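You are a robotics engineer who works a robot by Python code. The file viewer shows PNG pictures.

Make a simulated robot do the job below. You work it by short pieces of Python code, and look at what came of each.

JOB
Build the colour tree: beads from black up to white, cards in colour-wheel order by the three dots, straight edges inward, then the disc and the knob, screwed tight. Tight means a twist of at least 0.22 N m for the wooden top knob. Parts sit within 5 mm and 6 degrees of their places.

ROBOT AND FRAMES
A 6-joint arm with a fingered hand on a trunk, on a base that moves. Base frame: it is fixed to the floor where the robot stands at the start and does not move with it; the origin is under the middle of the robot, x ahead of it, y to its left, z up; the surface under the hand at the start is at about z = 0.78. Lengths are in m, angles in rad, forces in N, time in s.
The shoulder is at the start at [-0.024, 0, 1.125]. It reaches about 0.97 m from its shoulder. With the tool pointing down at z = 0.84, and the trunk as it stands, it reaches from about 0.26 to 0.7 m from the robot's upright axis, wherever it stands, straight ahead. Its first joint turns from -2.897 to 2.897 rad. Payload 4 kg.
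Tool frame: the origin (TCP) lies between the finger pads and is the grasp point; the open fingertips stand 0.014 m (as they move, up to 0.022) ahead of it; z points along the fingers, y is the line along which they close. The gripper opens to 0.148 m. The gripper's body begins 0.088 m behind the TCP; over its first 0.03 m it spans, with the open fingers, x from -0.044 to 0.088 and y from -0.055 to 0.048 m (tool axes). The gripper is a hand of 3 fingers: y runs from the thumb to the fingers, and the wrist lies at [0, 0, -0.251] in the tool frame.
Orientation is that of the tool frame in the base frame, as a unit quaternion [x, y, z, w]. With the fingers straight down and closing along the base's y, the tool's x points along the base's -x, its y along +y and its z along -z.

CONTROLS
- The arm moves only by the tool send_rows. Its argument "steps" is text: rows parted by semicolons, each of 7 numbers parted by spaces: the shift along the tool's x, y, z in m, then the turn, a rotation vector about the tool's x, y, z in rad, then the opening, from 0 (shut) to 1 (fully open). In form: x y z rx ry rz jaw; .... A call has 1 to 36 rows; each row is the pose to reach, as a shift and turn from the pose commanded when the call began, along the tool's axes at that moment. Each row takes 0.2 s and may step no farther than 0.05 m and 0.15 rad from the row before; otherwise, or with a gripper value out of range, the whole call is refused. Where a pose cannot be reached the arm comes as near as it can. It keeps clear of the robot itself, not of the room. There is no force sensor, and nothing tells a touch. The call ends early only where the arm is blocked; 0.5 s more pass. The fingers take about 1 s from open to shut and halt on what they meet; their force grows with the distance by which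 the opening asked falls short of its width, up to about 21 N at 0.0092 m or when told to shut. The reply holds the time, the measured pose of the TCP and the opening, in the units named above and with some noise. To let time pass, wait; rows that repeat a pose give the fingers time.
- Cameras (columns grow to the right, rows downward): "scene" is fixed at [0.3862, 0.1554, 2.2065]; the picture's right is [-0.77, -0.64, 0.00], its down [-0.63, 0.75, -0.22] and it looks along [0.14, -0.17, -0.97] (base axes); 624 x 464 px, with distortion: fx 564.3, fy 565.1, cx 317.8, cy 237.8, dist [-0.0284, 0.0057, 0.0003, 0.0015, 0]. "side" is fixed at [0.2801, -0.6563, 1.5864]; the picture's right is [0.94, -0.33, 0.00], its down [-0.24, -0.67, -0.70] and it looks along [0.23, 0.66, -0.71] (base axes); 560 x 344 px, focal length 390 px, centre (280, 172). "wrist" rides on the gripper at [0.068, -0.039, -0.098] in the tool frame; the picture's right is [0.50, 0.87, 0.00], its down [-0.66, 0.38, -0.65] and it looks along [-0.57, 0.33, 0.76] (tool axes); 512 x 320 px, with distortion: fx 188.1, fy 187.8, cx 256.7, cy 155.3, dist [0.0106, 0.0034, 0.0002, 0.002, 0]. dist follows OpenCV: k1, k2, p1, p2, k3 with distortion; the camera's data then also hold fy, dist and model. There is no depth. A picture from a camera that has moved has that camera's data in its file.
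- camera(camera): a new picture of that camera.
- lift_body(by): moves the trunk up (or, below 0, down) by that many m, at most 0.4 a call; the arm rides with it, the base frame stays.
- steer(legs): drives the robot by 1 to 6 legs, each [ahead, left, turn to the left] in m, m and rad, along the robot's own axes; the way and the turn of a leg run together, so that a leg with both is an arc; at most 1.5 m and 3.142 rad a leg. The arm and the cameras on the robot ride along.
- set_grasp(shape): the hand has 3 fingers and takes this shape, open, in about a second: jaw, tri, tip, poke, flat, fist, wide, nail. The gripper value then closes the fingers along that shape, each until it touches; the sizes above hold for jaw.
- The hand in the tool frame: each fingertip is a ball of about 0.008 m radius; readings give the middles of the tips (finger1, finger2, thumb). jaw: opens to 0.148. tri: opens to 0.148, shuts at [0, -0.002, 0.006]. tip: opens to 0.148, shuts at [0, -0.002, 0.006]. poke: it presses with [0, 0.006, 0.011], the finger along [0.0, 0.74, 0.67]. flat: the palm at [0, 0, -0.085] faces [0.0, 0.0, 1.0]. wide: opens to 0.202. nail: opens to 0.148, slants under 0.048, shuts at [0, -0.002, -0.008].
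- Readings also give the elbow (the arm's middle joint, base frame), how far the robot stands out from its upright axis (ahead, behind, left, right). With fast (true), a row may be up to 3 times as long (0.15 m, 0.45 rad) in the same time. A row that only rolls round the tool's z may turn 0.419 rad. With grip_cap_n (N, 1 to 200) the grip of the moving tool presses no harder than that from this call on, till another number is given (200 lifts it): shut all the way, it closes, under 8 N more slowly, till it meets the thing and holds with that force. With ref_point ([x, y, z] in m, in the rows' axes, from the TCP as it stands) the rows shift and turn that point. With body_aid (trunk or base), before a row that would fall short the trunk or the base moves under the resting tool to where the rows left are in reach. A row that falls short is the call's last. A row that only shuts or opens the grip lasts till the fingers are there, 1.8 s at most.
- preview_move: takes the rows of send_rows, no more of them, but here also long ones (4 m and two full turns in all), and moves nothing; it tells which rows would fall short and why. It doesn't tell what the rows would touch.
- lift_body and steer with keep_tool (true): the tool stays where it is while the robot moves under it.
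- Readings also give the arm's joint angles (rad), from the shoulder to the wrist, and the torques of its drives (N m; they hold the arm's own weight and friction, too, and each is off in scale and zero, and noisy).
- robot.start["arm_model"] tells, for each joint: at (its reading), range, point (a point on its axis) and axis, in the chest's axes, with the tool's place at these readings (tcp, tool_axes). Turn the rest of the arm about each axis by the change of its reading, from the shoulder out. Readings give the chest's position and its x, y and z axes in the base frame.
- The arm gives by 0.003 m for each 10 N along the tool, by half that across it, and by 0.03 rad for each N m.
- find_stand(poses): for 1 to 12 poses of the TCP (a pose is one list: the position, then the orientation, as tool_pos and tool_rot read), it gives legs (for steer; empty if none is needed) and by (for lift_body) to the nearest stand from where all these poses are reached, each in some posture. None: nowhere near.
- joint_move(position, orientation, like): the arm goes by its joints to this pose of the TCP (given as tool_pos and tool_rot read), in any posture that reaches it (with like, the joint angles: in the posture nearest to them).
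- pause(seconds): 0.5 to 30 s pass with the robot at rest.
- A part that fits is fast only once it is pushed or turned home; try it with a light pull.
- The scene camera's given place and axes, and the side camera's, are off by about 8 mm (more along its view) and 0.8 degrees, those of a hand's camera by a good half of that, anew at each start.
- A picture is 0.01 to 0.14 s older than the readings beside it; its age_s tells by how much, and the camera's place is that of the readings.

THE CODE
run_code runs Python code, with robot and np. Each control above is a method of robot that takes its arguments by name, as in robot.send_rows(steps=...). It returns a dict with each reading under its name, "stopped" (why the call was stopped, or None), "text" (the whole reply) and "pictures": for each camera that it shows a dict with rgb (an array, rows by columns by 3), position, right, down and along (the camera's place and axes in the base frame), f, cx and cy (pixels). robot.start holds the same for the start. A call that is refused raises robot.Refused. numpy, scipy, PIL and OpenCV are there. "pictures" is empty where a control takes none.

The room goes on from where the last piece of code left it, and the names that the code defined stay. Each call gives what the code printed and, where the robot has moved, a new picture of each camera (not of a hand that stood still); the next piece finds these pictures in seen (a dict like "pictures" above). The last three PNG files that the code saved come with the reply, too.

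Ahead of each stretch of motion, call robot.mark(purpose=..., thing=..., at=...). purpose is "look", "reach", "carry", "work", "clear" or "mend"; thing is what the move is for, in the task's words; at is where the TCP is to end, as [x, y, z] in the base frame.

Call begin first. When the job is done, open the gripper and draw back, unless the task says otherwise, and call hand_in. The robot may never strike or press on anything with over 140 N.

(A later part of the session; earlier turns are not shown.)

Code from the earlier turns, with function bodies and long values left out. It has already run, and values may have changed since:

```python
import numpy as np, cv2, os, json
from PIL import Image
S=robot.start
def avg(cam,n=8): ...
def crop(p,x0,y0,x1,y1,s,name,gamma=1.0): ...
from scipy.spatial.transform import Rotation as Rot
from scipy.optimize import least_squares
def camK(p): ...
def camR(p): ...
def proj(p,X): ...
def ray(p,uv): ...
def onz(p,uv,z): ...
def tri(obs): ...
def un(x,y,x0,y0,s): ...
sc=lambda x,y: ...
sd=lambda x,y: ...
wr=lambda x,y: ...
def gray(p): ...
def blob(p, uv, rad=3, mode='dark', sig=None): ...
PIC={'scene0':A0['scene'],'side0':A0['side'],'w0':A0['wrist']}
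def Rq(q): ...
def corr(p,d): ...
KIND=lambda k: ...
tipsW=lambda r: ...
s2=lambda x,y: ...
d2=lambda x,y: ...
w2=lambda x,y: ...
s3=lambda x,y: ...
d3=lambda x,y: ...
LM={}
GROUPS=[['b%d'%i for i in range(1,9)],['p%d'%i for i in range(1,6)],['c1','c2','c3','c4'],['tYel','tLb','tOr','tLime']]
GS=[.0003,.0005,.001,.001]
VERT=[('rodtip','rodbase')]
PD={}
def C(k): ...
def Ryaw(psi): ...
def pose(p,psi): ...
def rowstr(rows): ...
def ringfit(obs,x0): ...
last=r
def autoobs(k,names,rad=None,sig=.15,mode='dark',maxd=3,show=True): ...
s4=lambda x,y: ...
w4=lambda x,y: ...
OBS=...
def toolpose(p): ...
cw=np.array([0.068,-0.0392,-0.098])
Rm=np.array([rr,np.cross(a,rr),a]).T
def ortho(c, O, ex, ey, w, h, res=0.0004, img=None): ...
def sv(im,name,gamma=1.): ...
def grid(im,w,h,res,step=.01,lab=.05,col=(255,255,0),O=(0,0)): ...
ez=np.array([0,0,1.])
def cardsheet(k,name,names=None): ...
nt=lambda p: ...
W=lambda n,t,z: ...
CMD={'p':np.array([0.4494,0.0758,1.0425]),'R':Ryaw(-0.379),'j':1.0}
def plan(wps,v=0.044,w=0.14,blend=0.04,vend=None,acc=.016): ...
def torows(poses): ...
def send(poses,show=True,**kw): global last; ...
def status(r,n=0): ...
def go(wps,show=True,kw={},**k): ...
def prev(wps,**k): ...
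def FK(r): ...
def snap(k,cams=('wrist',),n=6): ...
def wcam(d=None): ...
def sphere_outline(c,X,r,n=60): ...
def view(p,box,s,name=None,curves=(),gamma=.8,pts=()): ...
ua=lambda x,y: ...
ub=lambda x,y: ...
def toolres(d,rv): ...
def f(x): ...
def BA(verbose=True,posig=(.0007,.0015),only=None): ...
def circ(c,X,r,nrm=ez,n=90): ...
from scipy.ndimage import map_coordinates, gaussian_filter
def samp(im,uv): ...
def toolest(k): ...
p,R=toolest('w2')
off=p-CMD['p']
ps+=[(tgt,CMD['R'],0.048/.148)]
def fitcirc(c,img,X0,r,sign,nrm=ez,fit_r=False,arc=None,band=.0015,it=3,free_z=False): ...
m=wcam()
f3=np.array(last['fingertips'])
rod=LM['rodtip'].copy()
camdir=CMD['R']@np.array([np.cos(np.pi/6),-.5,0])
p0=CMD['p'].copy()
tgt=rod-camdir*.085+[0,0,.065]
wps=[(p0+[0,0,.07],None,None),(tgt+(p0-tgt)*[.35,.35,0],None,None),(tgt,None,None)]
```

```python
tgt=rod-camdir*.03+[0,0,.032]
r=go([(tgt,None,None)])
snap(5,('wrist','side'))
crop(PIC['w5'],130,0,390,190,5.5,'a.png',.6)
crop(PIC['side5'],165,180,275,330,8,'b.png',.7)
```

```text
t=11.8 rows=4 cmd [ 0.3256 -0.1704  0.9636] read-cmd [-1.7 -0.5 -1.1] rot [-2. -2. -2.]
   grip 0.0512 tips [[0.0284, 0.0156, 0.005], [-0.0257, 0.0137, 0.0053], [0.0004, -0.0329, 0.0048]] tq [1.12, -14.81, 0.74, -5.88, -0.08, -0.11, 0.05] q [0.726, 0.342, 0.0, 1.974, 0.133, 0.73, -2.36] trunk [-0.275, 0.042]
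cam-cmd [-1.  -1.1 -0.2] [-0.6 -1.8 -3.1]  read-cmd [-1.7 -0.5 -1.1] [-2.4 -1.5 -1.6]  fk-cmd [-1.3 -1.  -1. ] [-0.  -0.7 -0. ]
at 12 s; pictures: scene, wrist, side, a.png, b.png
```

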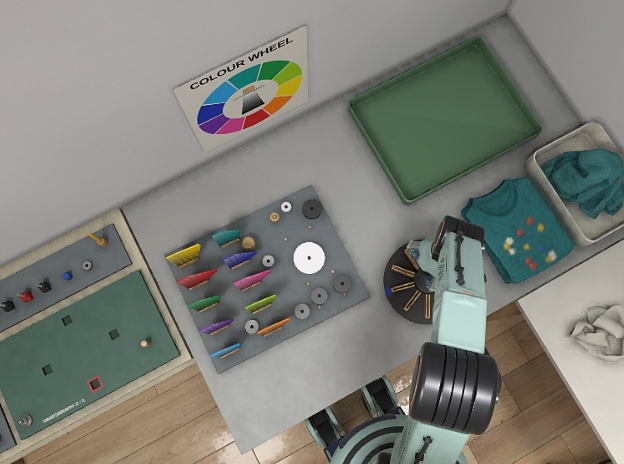

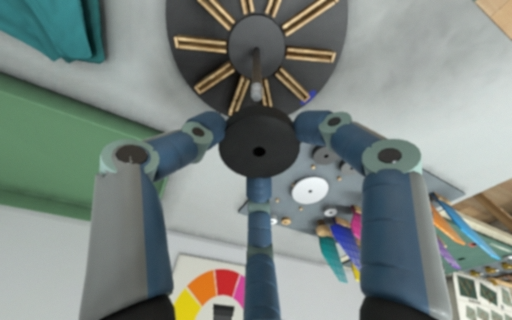

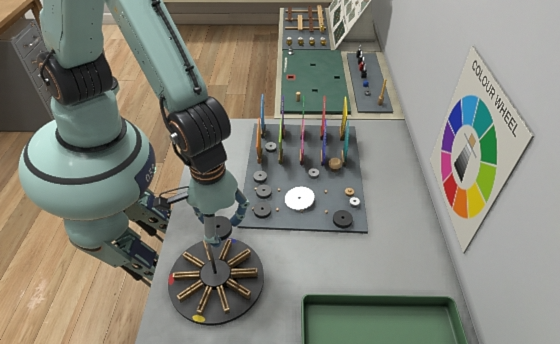

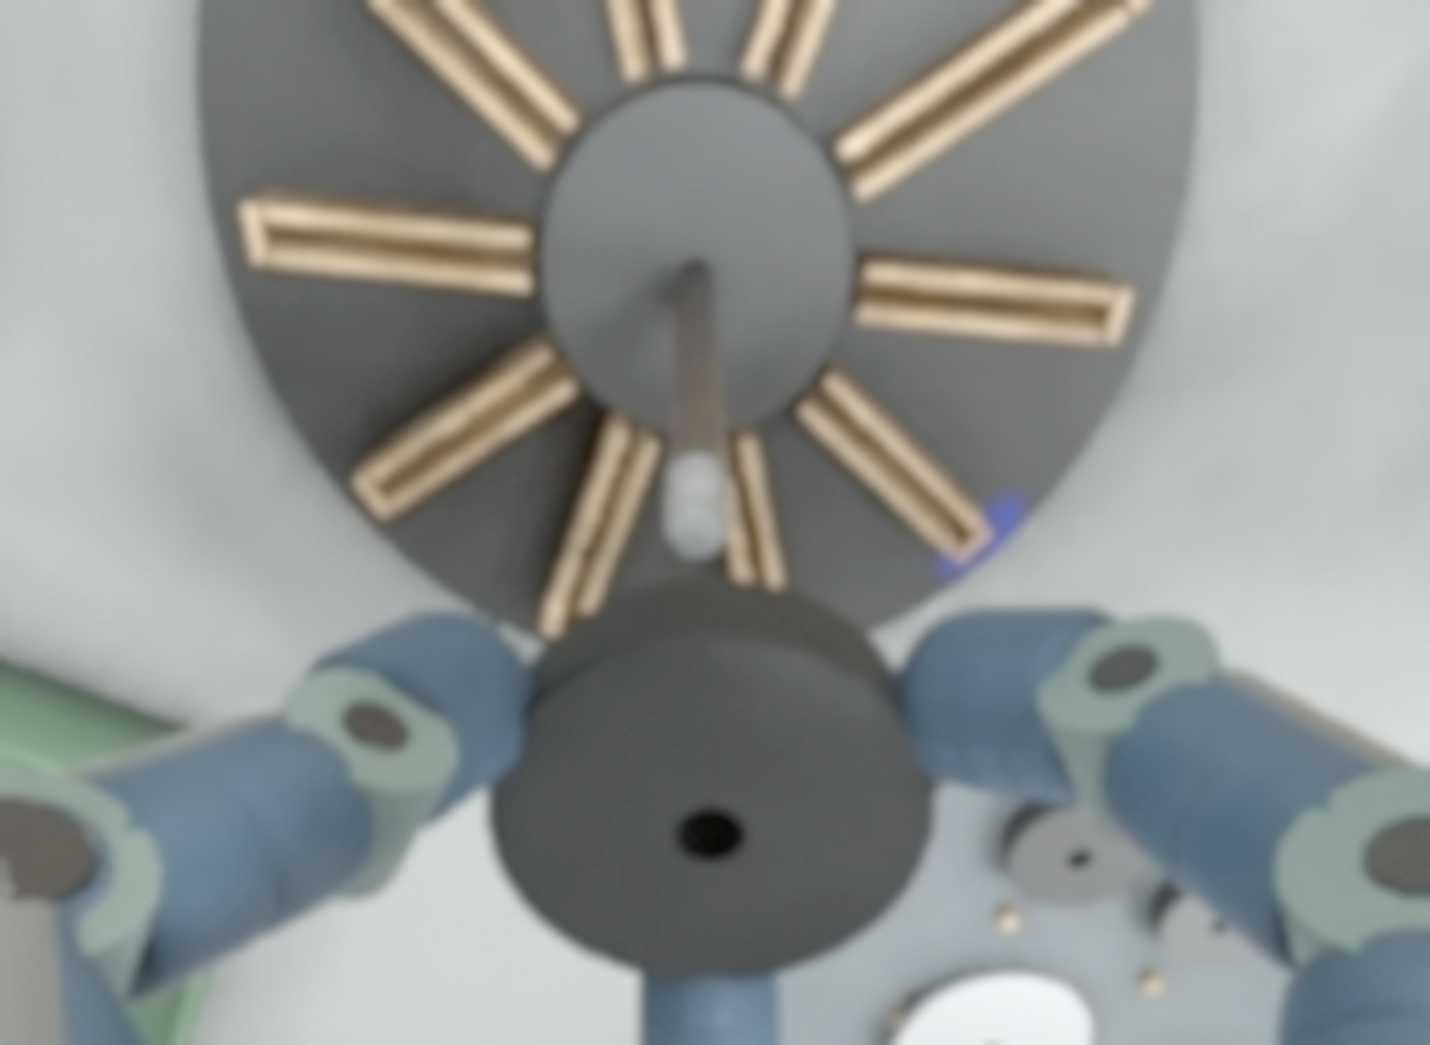

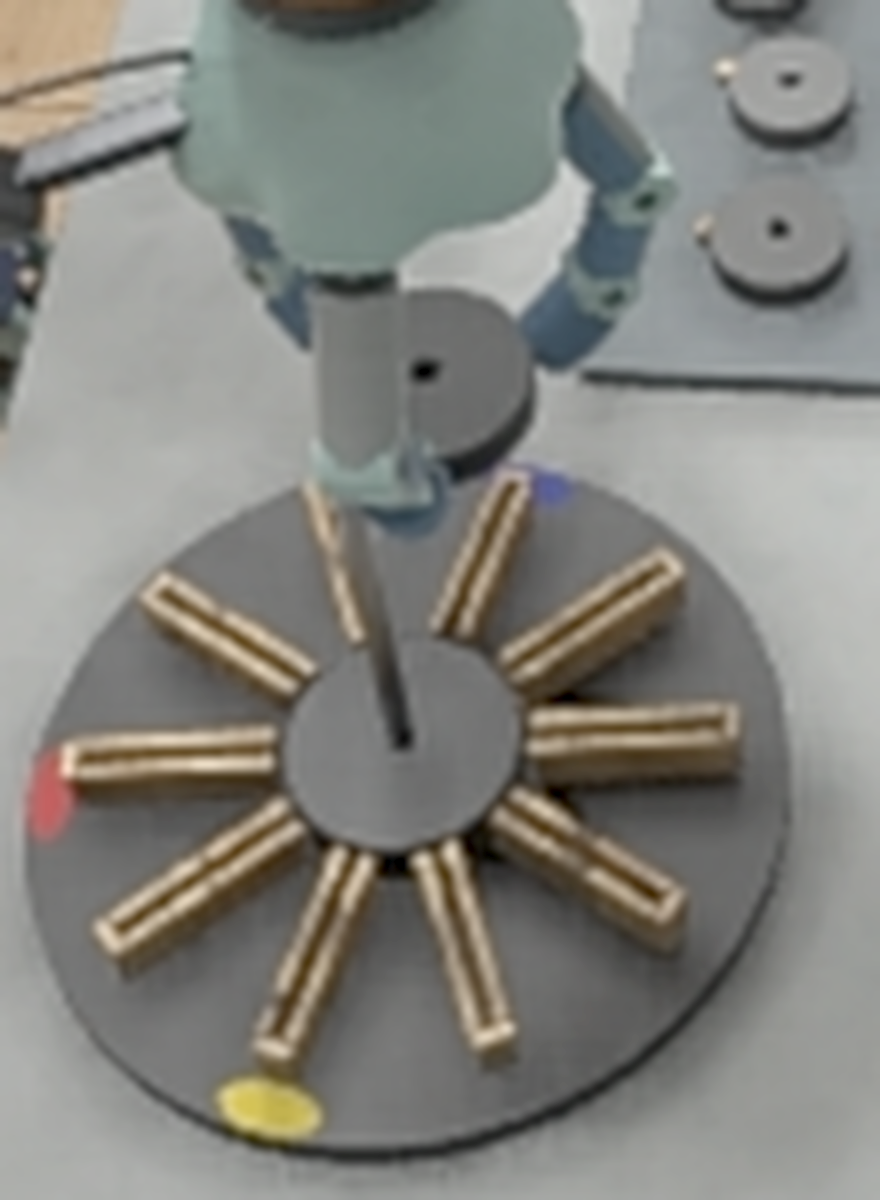

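```python
w=h=(-.1,.1); ims=[]
for k in('w5','scene1'):
    ims.append(grid(ortho(C(k),[rod[0],rod[1],.8045],[1,0,0],[0,1,0],w,h,.0003),w,h,.0003,.01,.02))
ims2=[]
for k in('w4','side0'):
    ims2.append(grid(ortho(C(k),[rod[0],rod[1],.8045],[1,0,0],[0,1,0],w,h,.0003),w,h,.0003,.01,.02))
sv(np.vstack([np.hstack(ims),np.hstack(ims2)]),'a.png',.8)
```

```text
at 12 s; pictures: a.png
```

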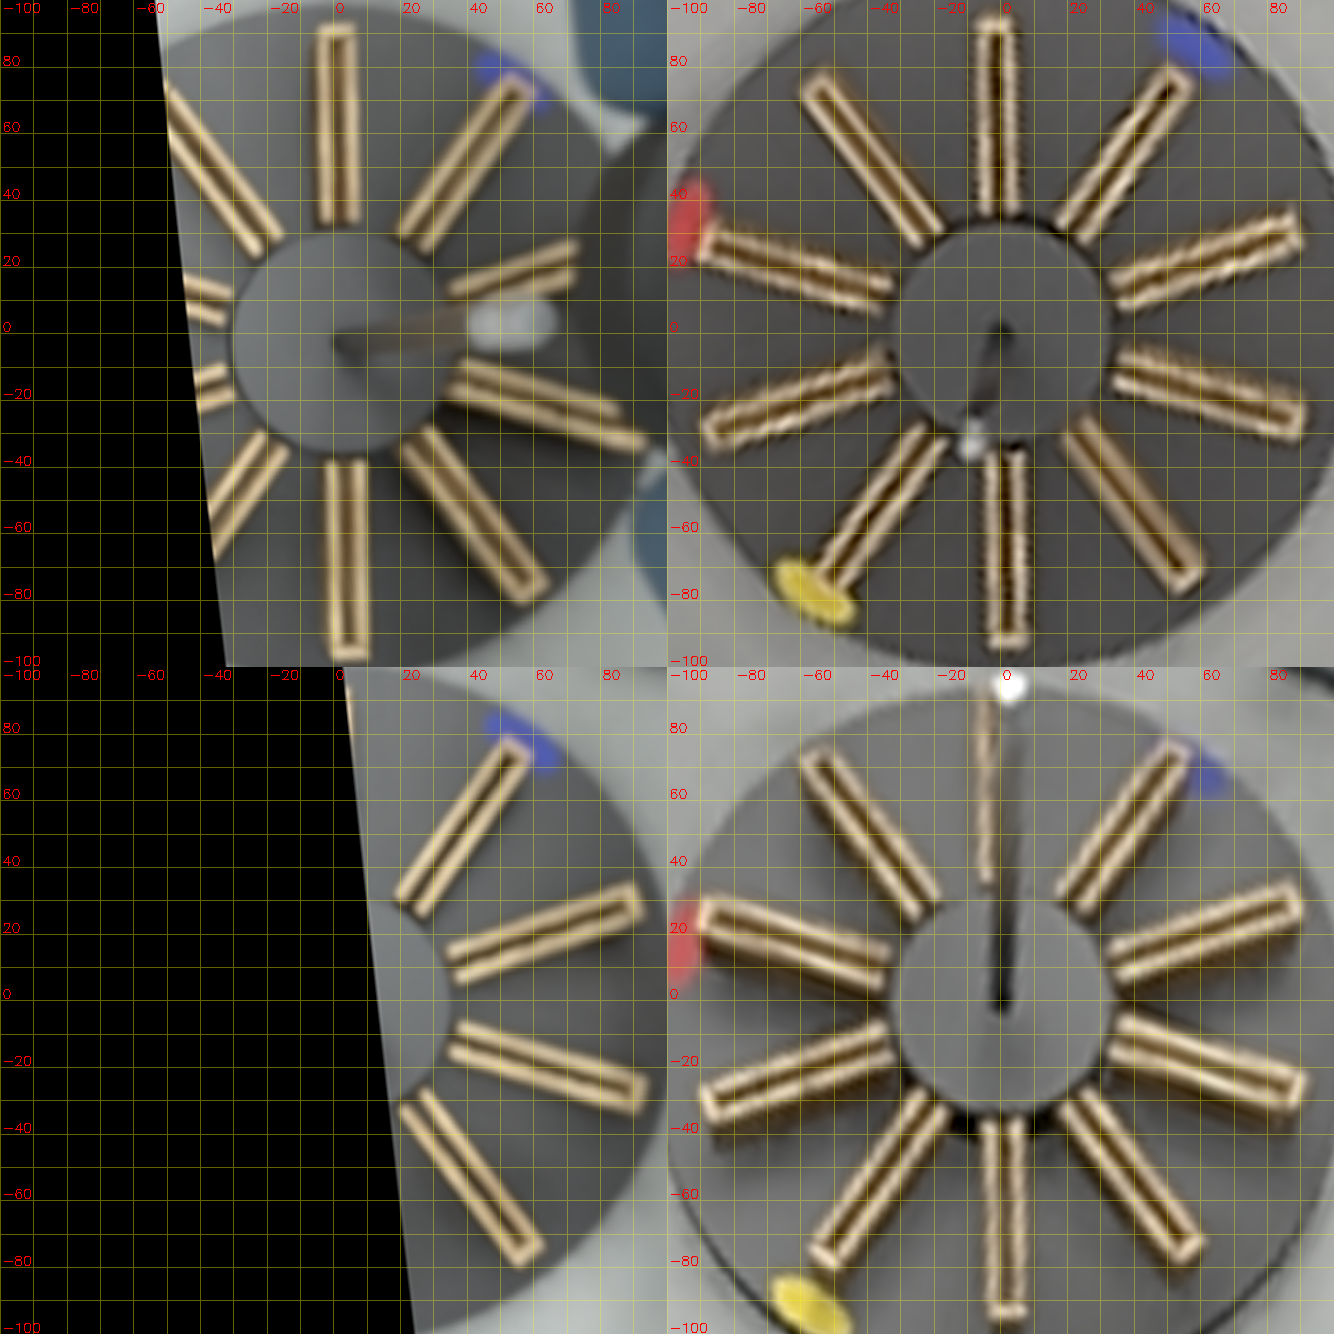

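```python
def fuse(pic,r,wts=(1,1,1)):
    if 'raw' not in pic: pic['raw']={k:np.array(pic[k]) for k in('position','right','down','along')}
    ps=[toolpose(pic['raw']),(np.array(r['tool_pos']),Rq(r['tool_rot'])),FK(r)]
    w=np.array(wts,float)/sum(wts)
    p=sum(a*q[0] for a,q in zip(w,ps)); R=Rot.from_matrix(np.array([q[1] for q in ps])).mean(weights=[.4,.2,.4]).as_matrix()
    pic['position']=p+R@cw; pic['right'],pic['down'],pic['along']=(R@Rm).T
    return p,R
PIC['w0']['read']=S
PIC['w1']['read']={'tool_pos':[0.4488,0.0762,1.0427],'tool_rot':[0.188,0.982,0.0,0.001],'joint angles':[0.054,-0.007,0.0,2.162,0.01,0.853,-1.632],'chest position':[0.0849,0.241,1.1301],'chest axes':[[0.9207,-0.3672,-0.1323],[0.3705,0.9288,-0.0003],[0.123,-0.0487,0.9912]]}
for k in ['w%d'%i for i in range(6)]:
    old=toolest(k)[0]; raw=toolpose(PIC[k])[0]; p,R=fuse(PIC[k],PIC[k]['read']); print(k,'BA shift',((old-raw)*1e3).round(1),'fuse shift',((p-raw)*1e3).round(1)); PD[k]=np.zeros(6)
TREE={'c':np.array([rod[0],rod[1],.8045]),'phi':np.radians(19.2),'r1':.093}
SLOT=['lblue','blue','purple','pink','red','orange','yellow','lime','green','teal']
def tanimg(p):
    im=p['f32']; return im[...,0]+im[...,1]*.5-im[...,2]*.8
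def slotpts(k,r0=.040,r1=.088,end=True,n=16):
    rs=np.linspace(r0,r1,n); P=[(r,s) for r in rs for s in(-.004,.004)]
    if end: P+=[(.093,s) for s in np.linspace(-.003,.003,5)]*2
    P=np.array(P); a=np.radians(36*k); return P@np.array([[np.cos(a),np.sin(a)],[-np.sin(a),np.cos(a)]])
def fitslots(key,slots,scale=True,search=.004,show=True):
    c=C(key); g=tanimg(PIC[key]); g=g-gaussian_filter(g,.004*c['f']/np.linalg.norm(TREE['c']-c['position']))
    P=np.vstack([slotpts(*s) if isinstance(s,tuple) else slotpts(s) for s in slots])
    from scipy.ndimage import spline_filter
    gs=spline_filter(g,3,mode='nearest')
    def X(q,P):
        a=TREE['phi']+q[2]; return np.c_[TREE['c'][:2]+q[:2]+(1+q[3])*P@np.array([[np.cos(a),np.sin(a)],[-np.sin(a),np.cos(a)]]),np.full(len(P),TREE['c'][2])]
    def sc_(q):
        uv=proj(c,X(q,P)); ok=(uv[:,1]>1)&(uv[:,1]<g.shape[0]-2)&(uv[:,0]>1)&(uv[:,0]<g.shape[1]-2)
        return -(map_coordinates(gs,[uv[ok,1],uv[ok,0]],order=3,prefilter=False,mode='nearest')).sum()/len(P)
    from scipy.optimize import minimize
    best=min(([x,y,0,0] for x in np.arange(-search,search+1e-6,.001) for y in np.arange(-search,search+1e-6,.001)),key=lambda q:sc_(np.array(q)))
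    s=np.array([.001,.001,.01,.01 if scale else 0])
    r=minimize(lambda u:sc_(np.array(best)+u*s),np.zeros(4),method='Powell',options=dict(xtol=1e-3,ftol=1e-6))
    q=np.array(best)+r.x*s
    if show: print(key,'d(mm)',(q[:2]*1e3).round(2),'dphi(deg) %.2f scale %.4f score %.1f'%(np.degrees(q[2]),q[3],-r.fun))
    return q,X,c
def slotobs(key,slots,sig):
    q,X,c=fitslots(key,slots)
    OBS[:]=[o for o in OBS if not(o[0]==key and o[1][0]=='S')]
    for s in slots:
        if isinstance(s,tuple): continue
        a=np.radians(36*s); P=X(q,np.array([[.093*np.cos(a),.093*np.sin(a)]]))
        OBS.append((key,'S%d'%s,proj(c,P)[0],sig)); LM.setdefault('S%d'%s,P[0])
    P=X(q,np.zeros((1,2))); OBS.append((key,'Sc',proj(c,P)[0],sig*.7)); LM.setdefault('Sc',P[0])
slotobs('scene1',list(range(10)),.15); slotobs('side0',[0,1,3,4,5,6,7,8,9],.25)
slotobs('w4',[0,1,8,9],.3); slotobs('w5',[1,2,7,8,(3,.04,.08,False),(6,.04,.06,False),(0,.04,.06,False),(9,.04,.07,False),(4,.039,.047,False,4),(5,.039,.044,False,4)],.2)
for k in('w4','w5'): autoobs(k,['disc'],rad=3,sig=.2)
autoobs('w4',['b7'],rad=2.6,sig=.3);autoobs('w5',['b3'],rad=2.8,sig=.2)
OBS.append(('w4','c2',un(1033,320,100,0,4.5),.7))
OBS.append(('w5','rodtip',un(695,527,130,0,5.5),.4))
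OBS[:]=[o for o in OBS if o[1]!='rodbase']; VERT[:]=[('rodtip','Sc')]
GROUPS.append(['Sc']+['S%d'%i for i in range(10)]); GS.append(.0002)
BA(posig=(.0004,.001),only=['b2','b6','rodtip','Sc','c2','S1','S2','S7','disc'])
```

```text
w0 BA shift [ 0.8 -0.4  0. ] fuse shift [ 1.4 -0.5  0.6]
w1 BA shift [-1.9  0.4  0.2] fuse shift [-0.6  0.3  0.6]
w2 BA shift [ 0.4 -0.2  0.4] fuse shift [ 0.6 -0.7  0.9]
w3 BA shift [-0.6 -0.1 -0.7] fuse shift [ 0.3 -0.2  0. ]
w4 BA shift [0. 0. 0.] fuse shift [ 0.1 -1.1 -0. ]
w5 BA shift [ 0.  0. -0.] fuse shift [-0.3  0.2 -0.5]
scene1 d(mm) [0.17 0.25] dphi(deg) -0.03 scale -0.0060 score 50.5
side0 d(mm) [ 0.01 -0.4 ] dphi(deg) 0.03 scale -0.0040 score 53.8
w4 d(mm) [ 1.99 -2.46] dphi(deg) 0.13 scale -0.0005 score 54.5
w5 d(mm) [ 2.21 -2.16] dphi(deg) 0.13 scale -0.0003 score 48.4
w4 disc [311.5 161.4] [-1.11  0.77] 
w5 disc [309.8 190.9] [-0.88  0.83] 
w4 b7 [332.6 186.6] [-0.8   0.88] 
w5 b3 [325.8 155.7] [-0.89  0.79] 
rms 0.5683282938927285
scene [ 0.0041  0.0062  0.0054 -0.0104  0.0019 -0.0028] +- [0.0036 0.004  0.0017 0.0029 0.0026 0.0015]
side [-0.0009  0.0021  0.0026  0.0018  0.0056  0.0113] +- [0.0021 0.0019 0.0013 0.0019 0.002  0.0015]
wrist [-0.0019 -0.0059  0.0028 -0.007   0.0045  0.0036] +- [0.0004 0.0006 0.0008 0.0013 0.0013 0.0016]
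{'w0': [-0.4, 0.2, 0.0, -0.4, -0.6, -0.2], 'w1': [0.0, -0.3, -0.4, 0.2, -0.3, 0.2], 'w2': [-0.0, 0.4, 0.3, -0.5, 0.2, 0.0], 'w3': [-0.2, -0.2, -0.1, 0.2, 0.0, -0.8], 'w4': [0.8, -0.3, -0.1, 0.6, 1.1, 0.4], 'w5': [0.8, -0.4, -0.1, 0.5, 0.3, 0.3]}
S1 [ 0.3491 -0.0984  0.8048] +- [0.0006 0.0006 0.0009]
S2 [ 0.2943 -0.0819  0.8048] +- [0.0006 0.0006 0.001 ]
S7 [ 0.2985 -0.2672  0.8048] +- [0.0006 0.0007 0.001 ]
Sc [ 0.2964 -0.1746  0.8048] +- [0.0006 0.0006 0.001 ]
b2 [ 0.6377 -0.1293  0.7987] +- [0.0006 0.0005 0.0009]
b6 [0.5563 0.1953 0.7987] +- [0.0008 0.0007 0.001 ]
c2 [ 0.3809 -0.0513  0.7832] +- [0.001  0.0011 0.0018]
disc [ 0.5603 -0.0271  0.7959] +- [0.0006 0.0005 0.001 ]
rodtip [ 0.2964 -0.1748  0.9323] +- [0.0006 0.0006 0.0012]
  out w1 b7 [-0.2966  0.4847]
at 12 s; pictures: none, as the robot has not moved
```

```python
def snap(k,cams=('wrist',),n=6,show=True):
    for c in cams:
        kk={'wrist':'w','side':'side','scene':'scene'}[c]+str(k)
        PIC[kk]=avg(c,n); PIC[kk]['cmd']=dict(CMD); PIC[kk]['read']={a:b for a,b in last.items() if a!='pictures'}; PIC[kk].pop('r')
    if 'wrist' in cams:
        p,R=fuse(PIC['w%s'%k],last)
        if show: print('fused-cmd',((p-CMD['p'])*1000).round(1),(Rot.from_matrix(R@CMD['R'].T).as_rotvec()*1000).round(1))
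def hole_px(key,X0,z=None):
    c=C(key); u=blob(PIC[key],proj(c,X0)[0],8); X=onz(c,u,X0[2])[0]
    X,rr,e=fitcirc(c,gray(PIC[key]),X,.004,1,fit_r=True); return proj(c,X)[0],rr
p5,R5=toolest('w5')
u,rr=hole_px('w5',p5+R5@[0,0,.003]); print(u,rr)
us=blob(PIC['side5'],un(424,370,165,180,8),3)
X,e=tri([(C('w5'),u),(C('side5'),us)]); print(X,e,'tool',R5.T@(X-p5))
# rim-based depth
p3,R3=toolest('w3'); u3,_=hole_px('w3',LM['b1']); X3=onz(C('w3'),u3,LM['b1'][2])[0]; print('at pickup',R3.T@(X3-p3))
for key,Xh in(('w2',onz(C('w2'),hole_px('w2',LM['b1'])[0],LM['b1'][2])[0]),('w3',X3),('w4',toolest('w4')[0]+toolest('w4')[1]@R5.T@(X-p5)),('w5',X)):
    Xr,rr,e=fitcirc(C(key),gray(PIC[key]),Xh-[0,0,.0025],.027,1,fit_r=True,arc=np.radians(np.r_[np.linspace(-60,-10,12),np.linspace(25,70,12),np.linspace(80,100,5),np.linspace(-85,-65,5)])); print(key,((Xr-Xh)*1e3).round(2),rr,e)
c=C('w5')
view(PIC['w5'],(200,30,320,190),7,'a.png',[circ(c,X,.004),circ(c,X-[0,0,.0025],.027),(circ(c,X-[0,0,.012],.027),(0,255,0)),circ(c,LM['rodtip'],.0035),circ(c,LM['rodtip']-[0,0,.016],.0035),circ(c,LM['Sc'],.003),circ(c,LM['Sc'],.033)],.6)
```

```text
[258.6621 151.3971] 0.0040166810190075996
[ 0.3226 -0.1707  0.9592] [array([-0.3, -0.4]), array([ 0.1, -0.2])] tool [ 0.0009 -0.0007  0.0034]
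at pickup [-0.0001  0.0008  0.0032]
w2 [-0.62 -0.35 -2.5 ] 0.028628593654113157 0.00038083618133575323
w3 [ 0.27 -0.14 -2.5 ] 0.028542840293772083 0.0005363000865182677
w4 [ 2.04  0.63 -2.5 ] 0.027205371945363595 0.0002786063054855454
w5 [ 1.99  0.55 -2.5 ] 0.02717670433125338 0.00020202236143013186
at 12 s; pictures: a.png
```

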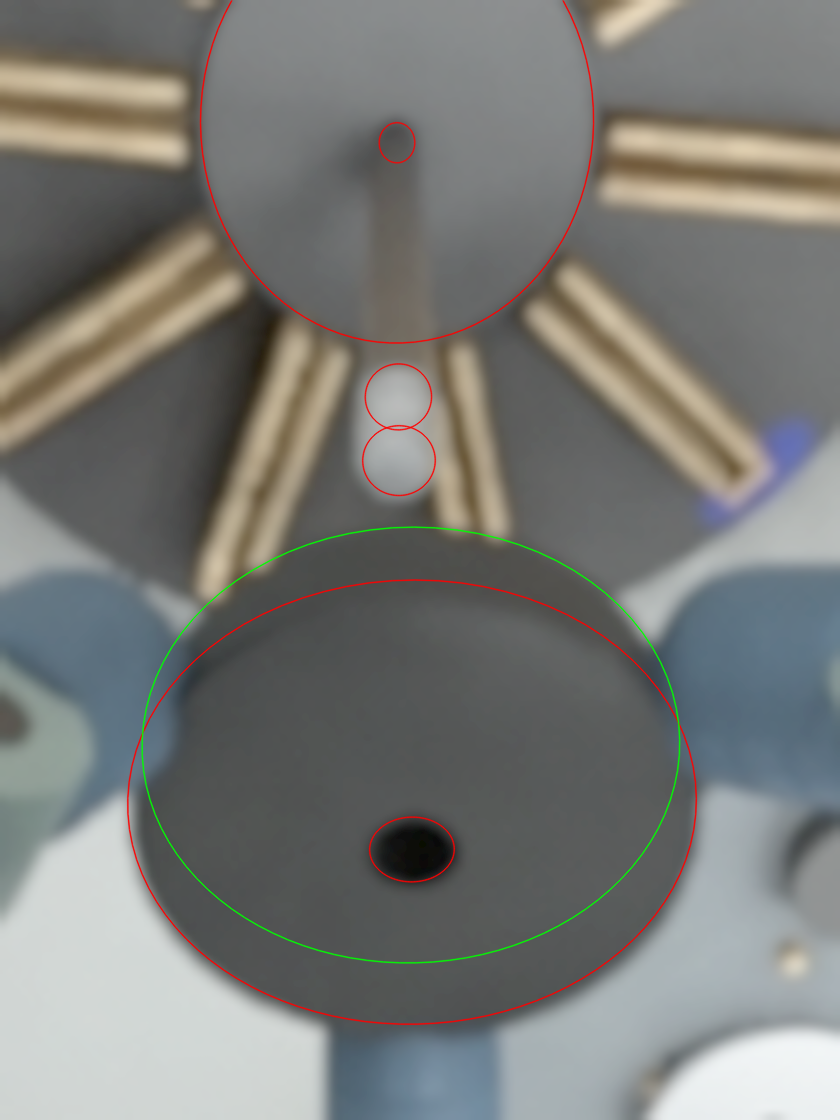

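```python
RAD=dict(zip(['b%d'%i for i in range(1,9)],np.linspace(.0268,.0137,8)))
m=wcam(); 
def ontool(u,z):
    v=ray(wcam(),u)[0]; c=wcam()['position']; return c+v*(z-c[2])/v[2]
HB=ontool(u,.0038); print(HB)
rod=np.r_[(LM['Sc'][:2]+LM['rodtip'][:2])/2,LM['rodtip'][2]]
TREE['c']=LM['Sc'].copy(); TREE['phi']=np.angle(np.mean([np.exp(1j*(np.arctan2(*(LM['S%d'%i]-LM['Sc'])[1::-1])-np.radians(36*i))) for i in range(10)])); print(TREE,np.degrees(TREE['phi']))
Xh=p5+R5@HB
d=rod+[0,0,.013+.005]-Xh; print(d)
r=go([(CMD['p']+d,None,None,.015)])
snap(6,('wrist','side'))
VIS=[2,7,3,4,5,6,(1,.04,.06,False),(8,.04,.06,False)]
q,_,_=fitslots('w6',[2,7,(3,.04,.088,False),(6,.04,.088,False),(4,.04,.07,False),(5,.04,.07,False)])
p6,R6=toolest('w6'); u6,_=hole_px('w6',p6+R6@HB); Xh=p6+R6@ontool(u6,.0038); print(u6,'hole - rod',((Xh-rod-np.r_[q[:2],0])*1e3).round(2))
c=C('side6')
a=view(PIC['w6'],(150,0,370,190),4.5,None,[circ(C('w6'),LM['Sc']+np.r_[q[:2],0],.033)],.6)
b=view(PIC['side6'],(180,200,240,295),9,None,[],.7,[proj(c,rod+[0,0,.018])[0]])
Image.fromarray(np.hstack([a,b])).save('a.png')
```

```text
[ 0.0004 -0.0002  0.0038]
{'c': array([ 0.2964, -0.1746,  0.8048]), 'phi': np.float64(0.3368083167592161), 'r1': 0.093} 19.297695055208433
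[-0.0269 -0.0043 -0.0085]
t=12.8 rows=3 cmd [ 0.2987 -0.1746  0.9551] read-cmd [-0.7 -0.5 -0.4] rot [-2. -2. -2.]
   grip 0.0512 tips [[0.0284, 0.0156, 0.005], [-0.0257, 0.0137, 0.0053], [0.0004, -0.0329, 0.0048]] tq [1.45, -14.87, 0.54, -5.42, -0.08, -0.18, 0.05] q [0.784, 0.347, 0.0, 2.005, 0.148, 0.698, -2.429] trunk [-0.275, 0.042]
fused-cmd [-1.2 -1.  -0.5] [-1.9 -1.5 -2.4]
w6 d(mm) [ 0.94 -0.77] dphi(deg) -0.05 scale -0.0002 score 51.2
[258.6747 151.3894] hole - rod [-0.29 -0.12 18.52]
at 13 s; pictures: scene, wrist, side, a.png
```

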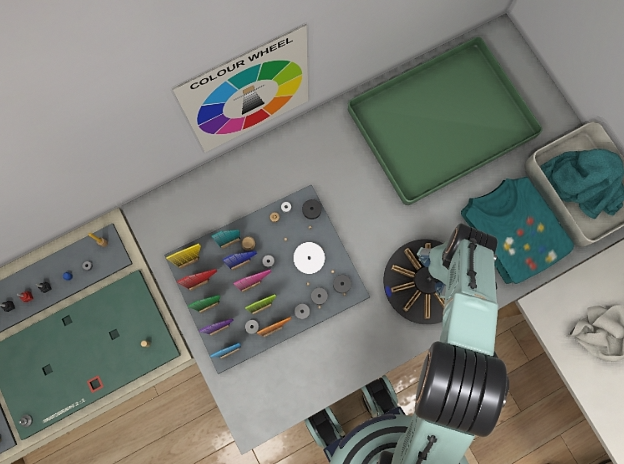

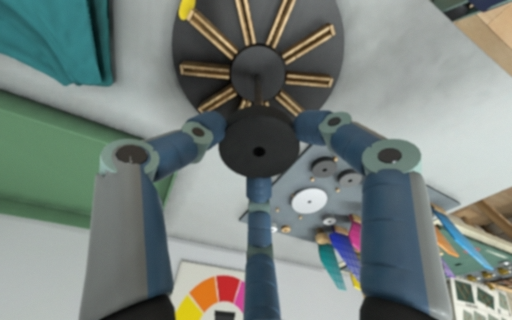

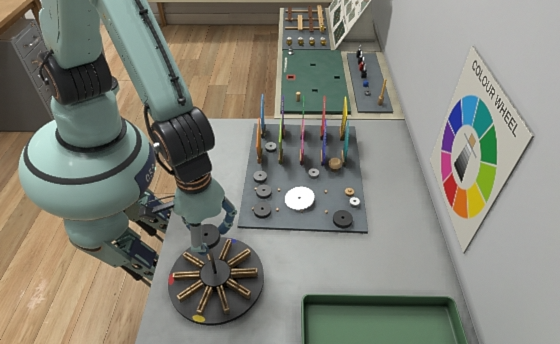

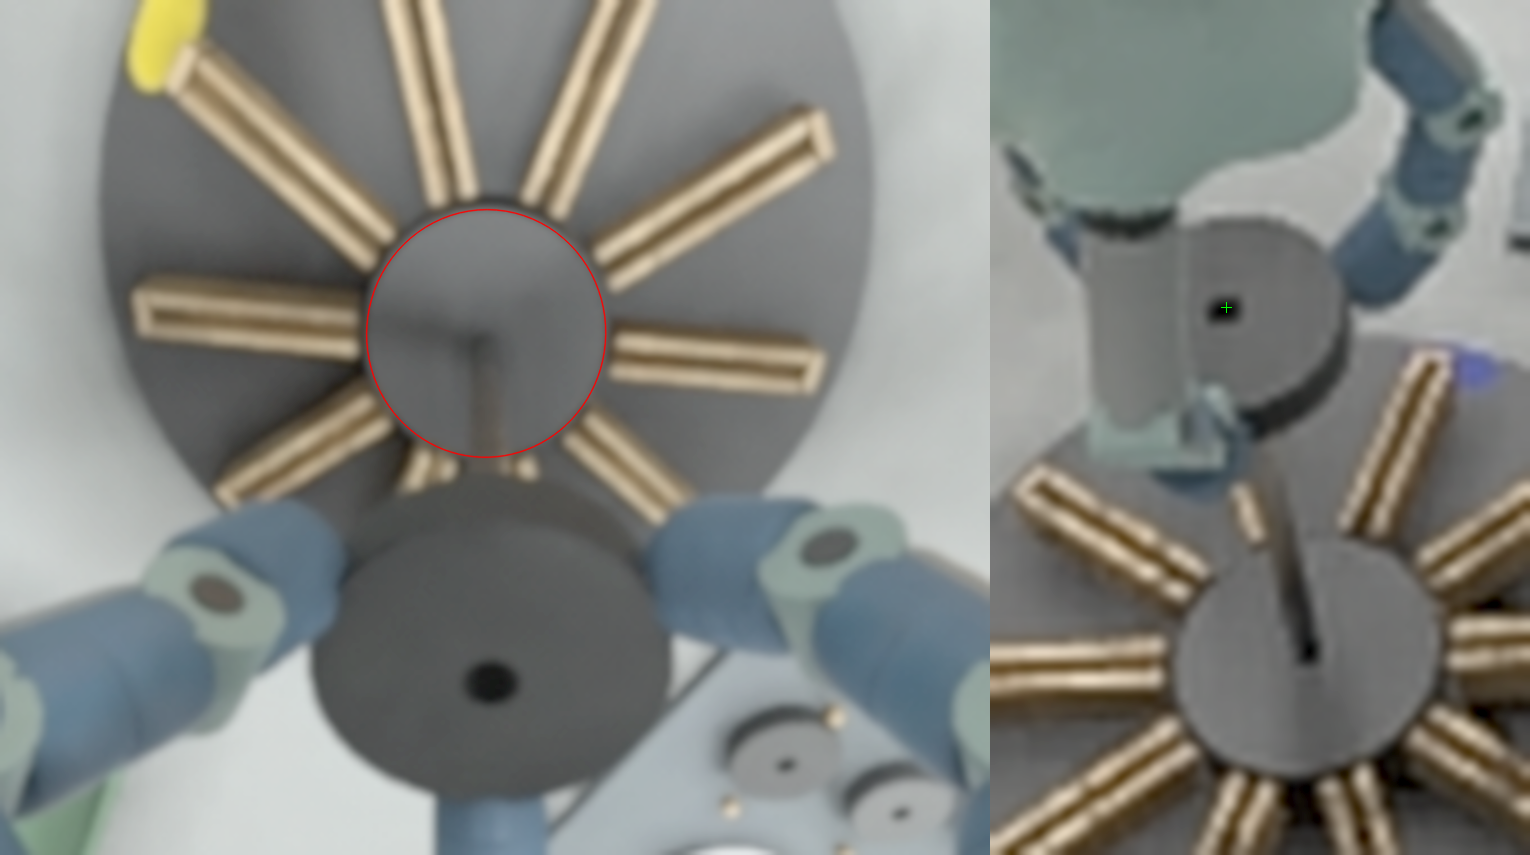

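```python
PRODC=CMD['p'].copy()
r=go([(CMD['p']+[.0003,.0001,-.022],None,None,.007)])
snap(7,('wrist',))
view(PIC['w7'],(170,60,350,220),5,'a.png',[],.6)
```

```text
t=13.8 rows=4 cmd [ 0.299  -0.1745  0.9331] read-cmd [-0.7 -0.1  3.3] rot [-2. -2. -2.]
   grip 0.0515 tips [[0.0284, 0.0156, 0.005], [-0.0257, 0.0137, 0.0053], [0.0004, -0.0329, 0.0048]] tq [0.95, -12.25, 0.57, -3.59, 0.0, -0.16, 0.04] q [0.777, 0.386, 0.0, 2.016, 0.152, 0.649, -2.431] trunk [-0.275, 0.042]
fused-cmd [-0.8 -0.5  2.4] [-2.  -0.5 -1.7]
at 14 s; pictures: scene, wrist, side, a.png
```

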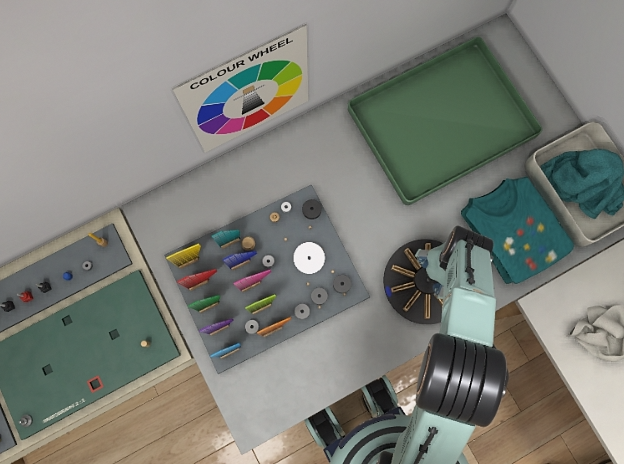

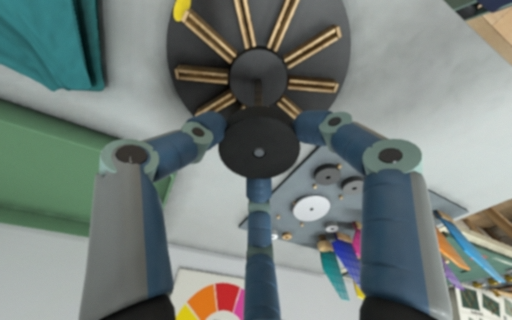

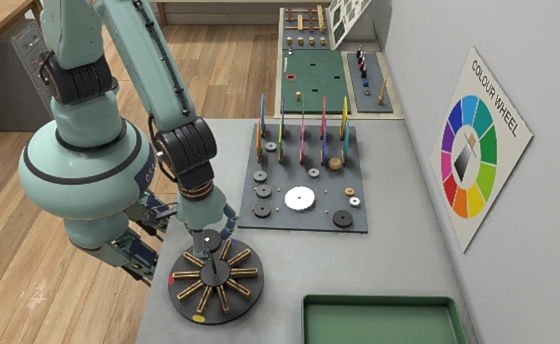

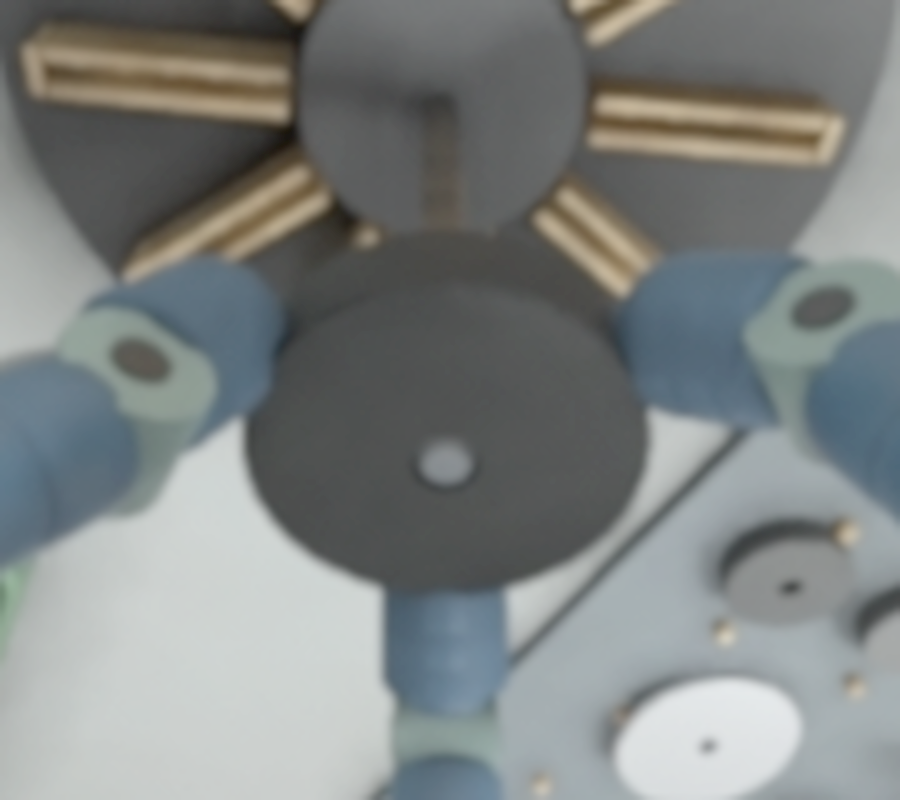

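```python
r=go([(CMD['p']+[0,0,-.006],None,None,.004)])
snap(8,('wrist',))
view(PIC['w8'],(170,60,350,220),5,'a.png',[],.6)
```

```text
t=14.4 rows=2 cmd [ 0.299  -0.1745  0.9271] read-cmd [ 0.8 -1.2  3.5] rot [-4.  1. -2.]
   grip 0.0516 tips [[0.0289, 0.0141, 0.0051], [-0.0263, 0.013, 0.0041], [0.0004, -0.0329, 0.0048]] tq [0.19, -11.39, 0.61, -3.28, 0.2, -0.13, 0.04] q [0.773, 0.396, 0.0, 2.018, 0.152, 0.637, -2.429] trunk [-0.275, 0.042]
fused-cmd [-0.1 -0.7  2.5] [-2.2  1.6 -2.2]
at 14 s; pictures: scene, wrist, side, a.png
```

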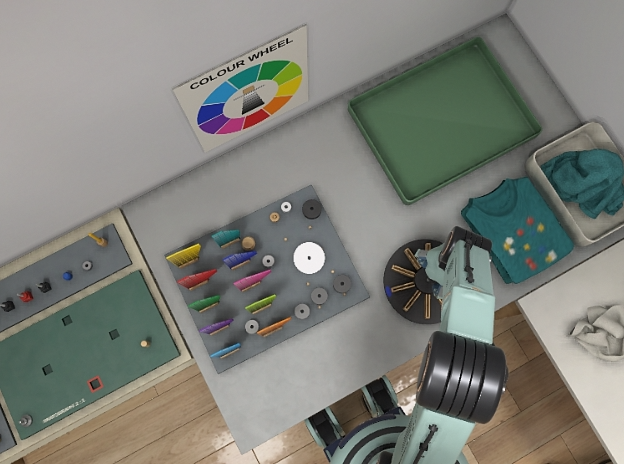

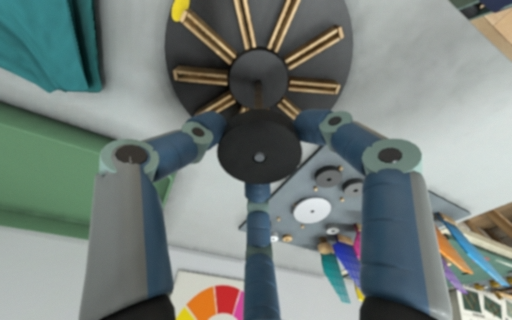

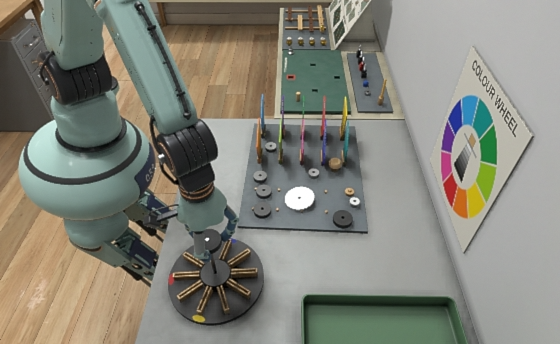

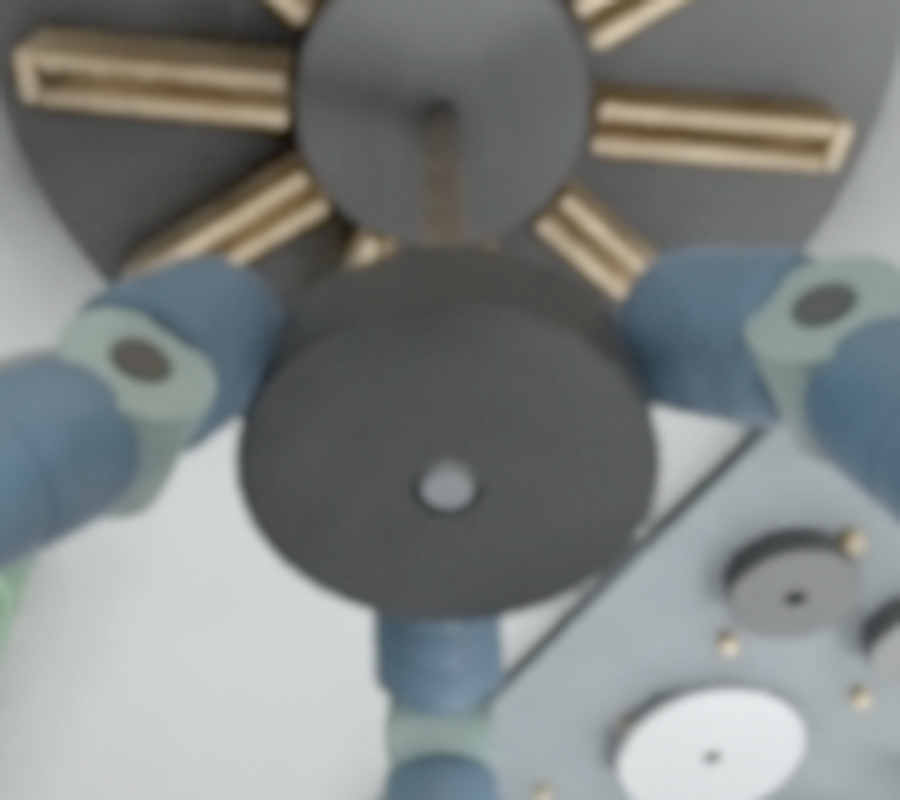

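```python
snap(8,('side','scene'))
def fitbead(key,X0,r,arcs,h=.0128,show=True,n0=ez):
    """5-dof fit of top rim + hole; arcs in degrees (world azimuth)"""
    c=C(key); g=gray(PIC[key]); q=np.r_[X0,n0[0],n0[1]]
    th=np.radians(np.concatenate([np.arange(a,b+.1,4) for a,b in arcs])); thh=np.linspace(0,2*np.pi,16,endpoint=False)
    def P(q,th,rr,dz=0):
        R=Rot.from_rotvec([-q[4],q[3],0]).as_matrix(); return q[:3]+np.c_[rr*np.cos(th),rr*np.sin(th),np.full(len(th),dz)]@R.T
    for it in range(4):
        E=[]
        for t_,rr,dz,w_ in((th,r,0,1),(thh,.004,.0004,.5)):
            u=proj(c,P(q,t_,rr,dz)); t2=proj(c,P(q,t_+.01,rr,dz))-u; nn=np.c_[t2[:,1],-t2[:,0]]; nn/=np.linalg.norm(nn,axis=1,keepdims=True)
            ds=np.linspace(-2.5,2.5,21); v=samp(g,(u[:,None]+ds[None,:,None]*nn[:,None]).reshape(-1,2)).reshape(len(u),-1)
            gr=np.abs(np.gradient(v,axis=1)); mx=gr.max(1); gr=np.clip(gr-.5*mx[:,None],0,None); e=(gr*ds).sum(1)/gr.sum(1)
            E.append((t_,rr,dz,u+e[:,None]*nn,nn,w_*np.minimum(mx/1.5,1)))
        res=least_squares(lambda q:np.concatenate([((proj(c,P(q,t_,rr,dz))-u)*nn).sum(1)*w_ for t_,rr,dz,u,nn,w_ in E]),q,x_scale=[.001]*3+[.01]*2,loss='soft_l1',f_scale=.3); q=res.x
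    if show: print(key,'centre',q[:3],'tilt deg',np.degrees(q[3:]).round(1),'rms',np.std(res.fun).round(2))
    return q,P
ims=[]
for key in('w6','w7','w8'):
    c=C(key); p,R=toolest(key)
    X0=p+R@HB if key!='w8' else rod-[0,0,.0005]
    u=blob(PIC[key],proj(c,X0)[0],4,'dark' if key=='w6' else 'light'); X0=onz(c,u,X0[2])[0]
    q,P=fitbead(key,X0,.0268,[(-85,-12),(24,95),(150,220)])
    th=np.linspace(0,2*np.pi,90)
    ims.append(view(PIC[key],(210,95,310,195),5,None,[proj(c,P(q,th,.0268)),(proj(c,P(q,th,.0268,-.0128)),(0,255,0))],.5))
ims2=[view(PIC[k],(246,142,271,167),20,None,[],.5) for k in('w6','w7','w8')]
Image.fromarray(np.vstack([np.hstack(ims),np.hstack(ims2)])).save('a.png')
Image.fromarray(np.hstack([view(PIC[k],(185,215,235,280),12,None,[],.6) for k in('side0','side8')])).save('b.png')
```

```text
w6 centre [ 0.2964 -0.1754  0.9514] tilt deg [ 1.3 -0.4] rms 0.48
w7 centre [ 0.2982 -0.1748  0.9318] tilt deg [0.8 0.4] rms 0.28
w8 centre [ 0.2969 -0.1749  0.9333] tilt deg [ 2.2 -0.8] rms 0.67
at 14 s; pictures: a.png, b.png
```

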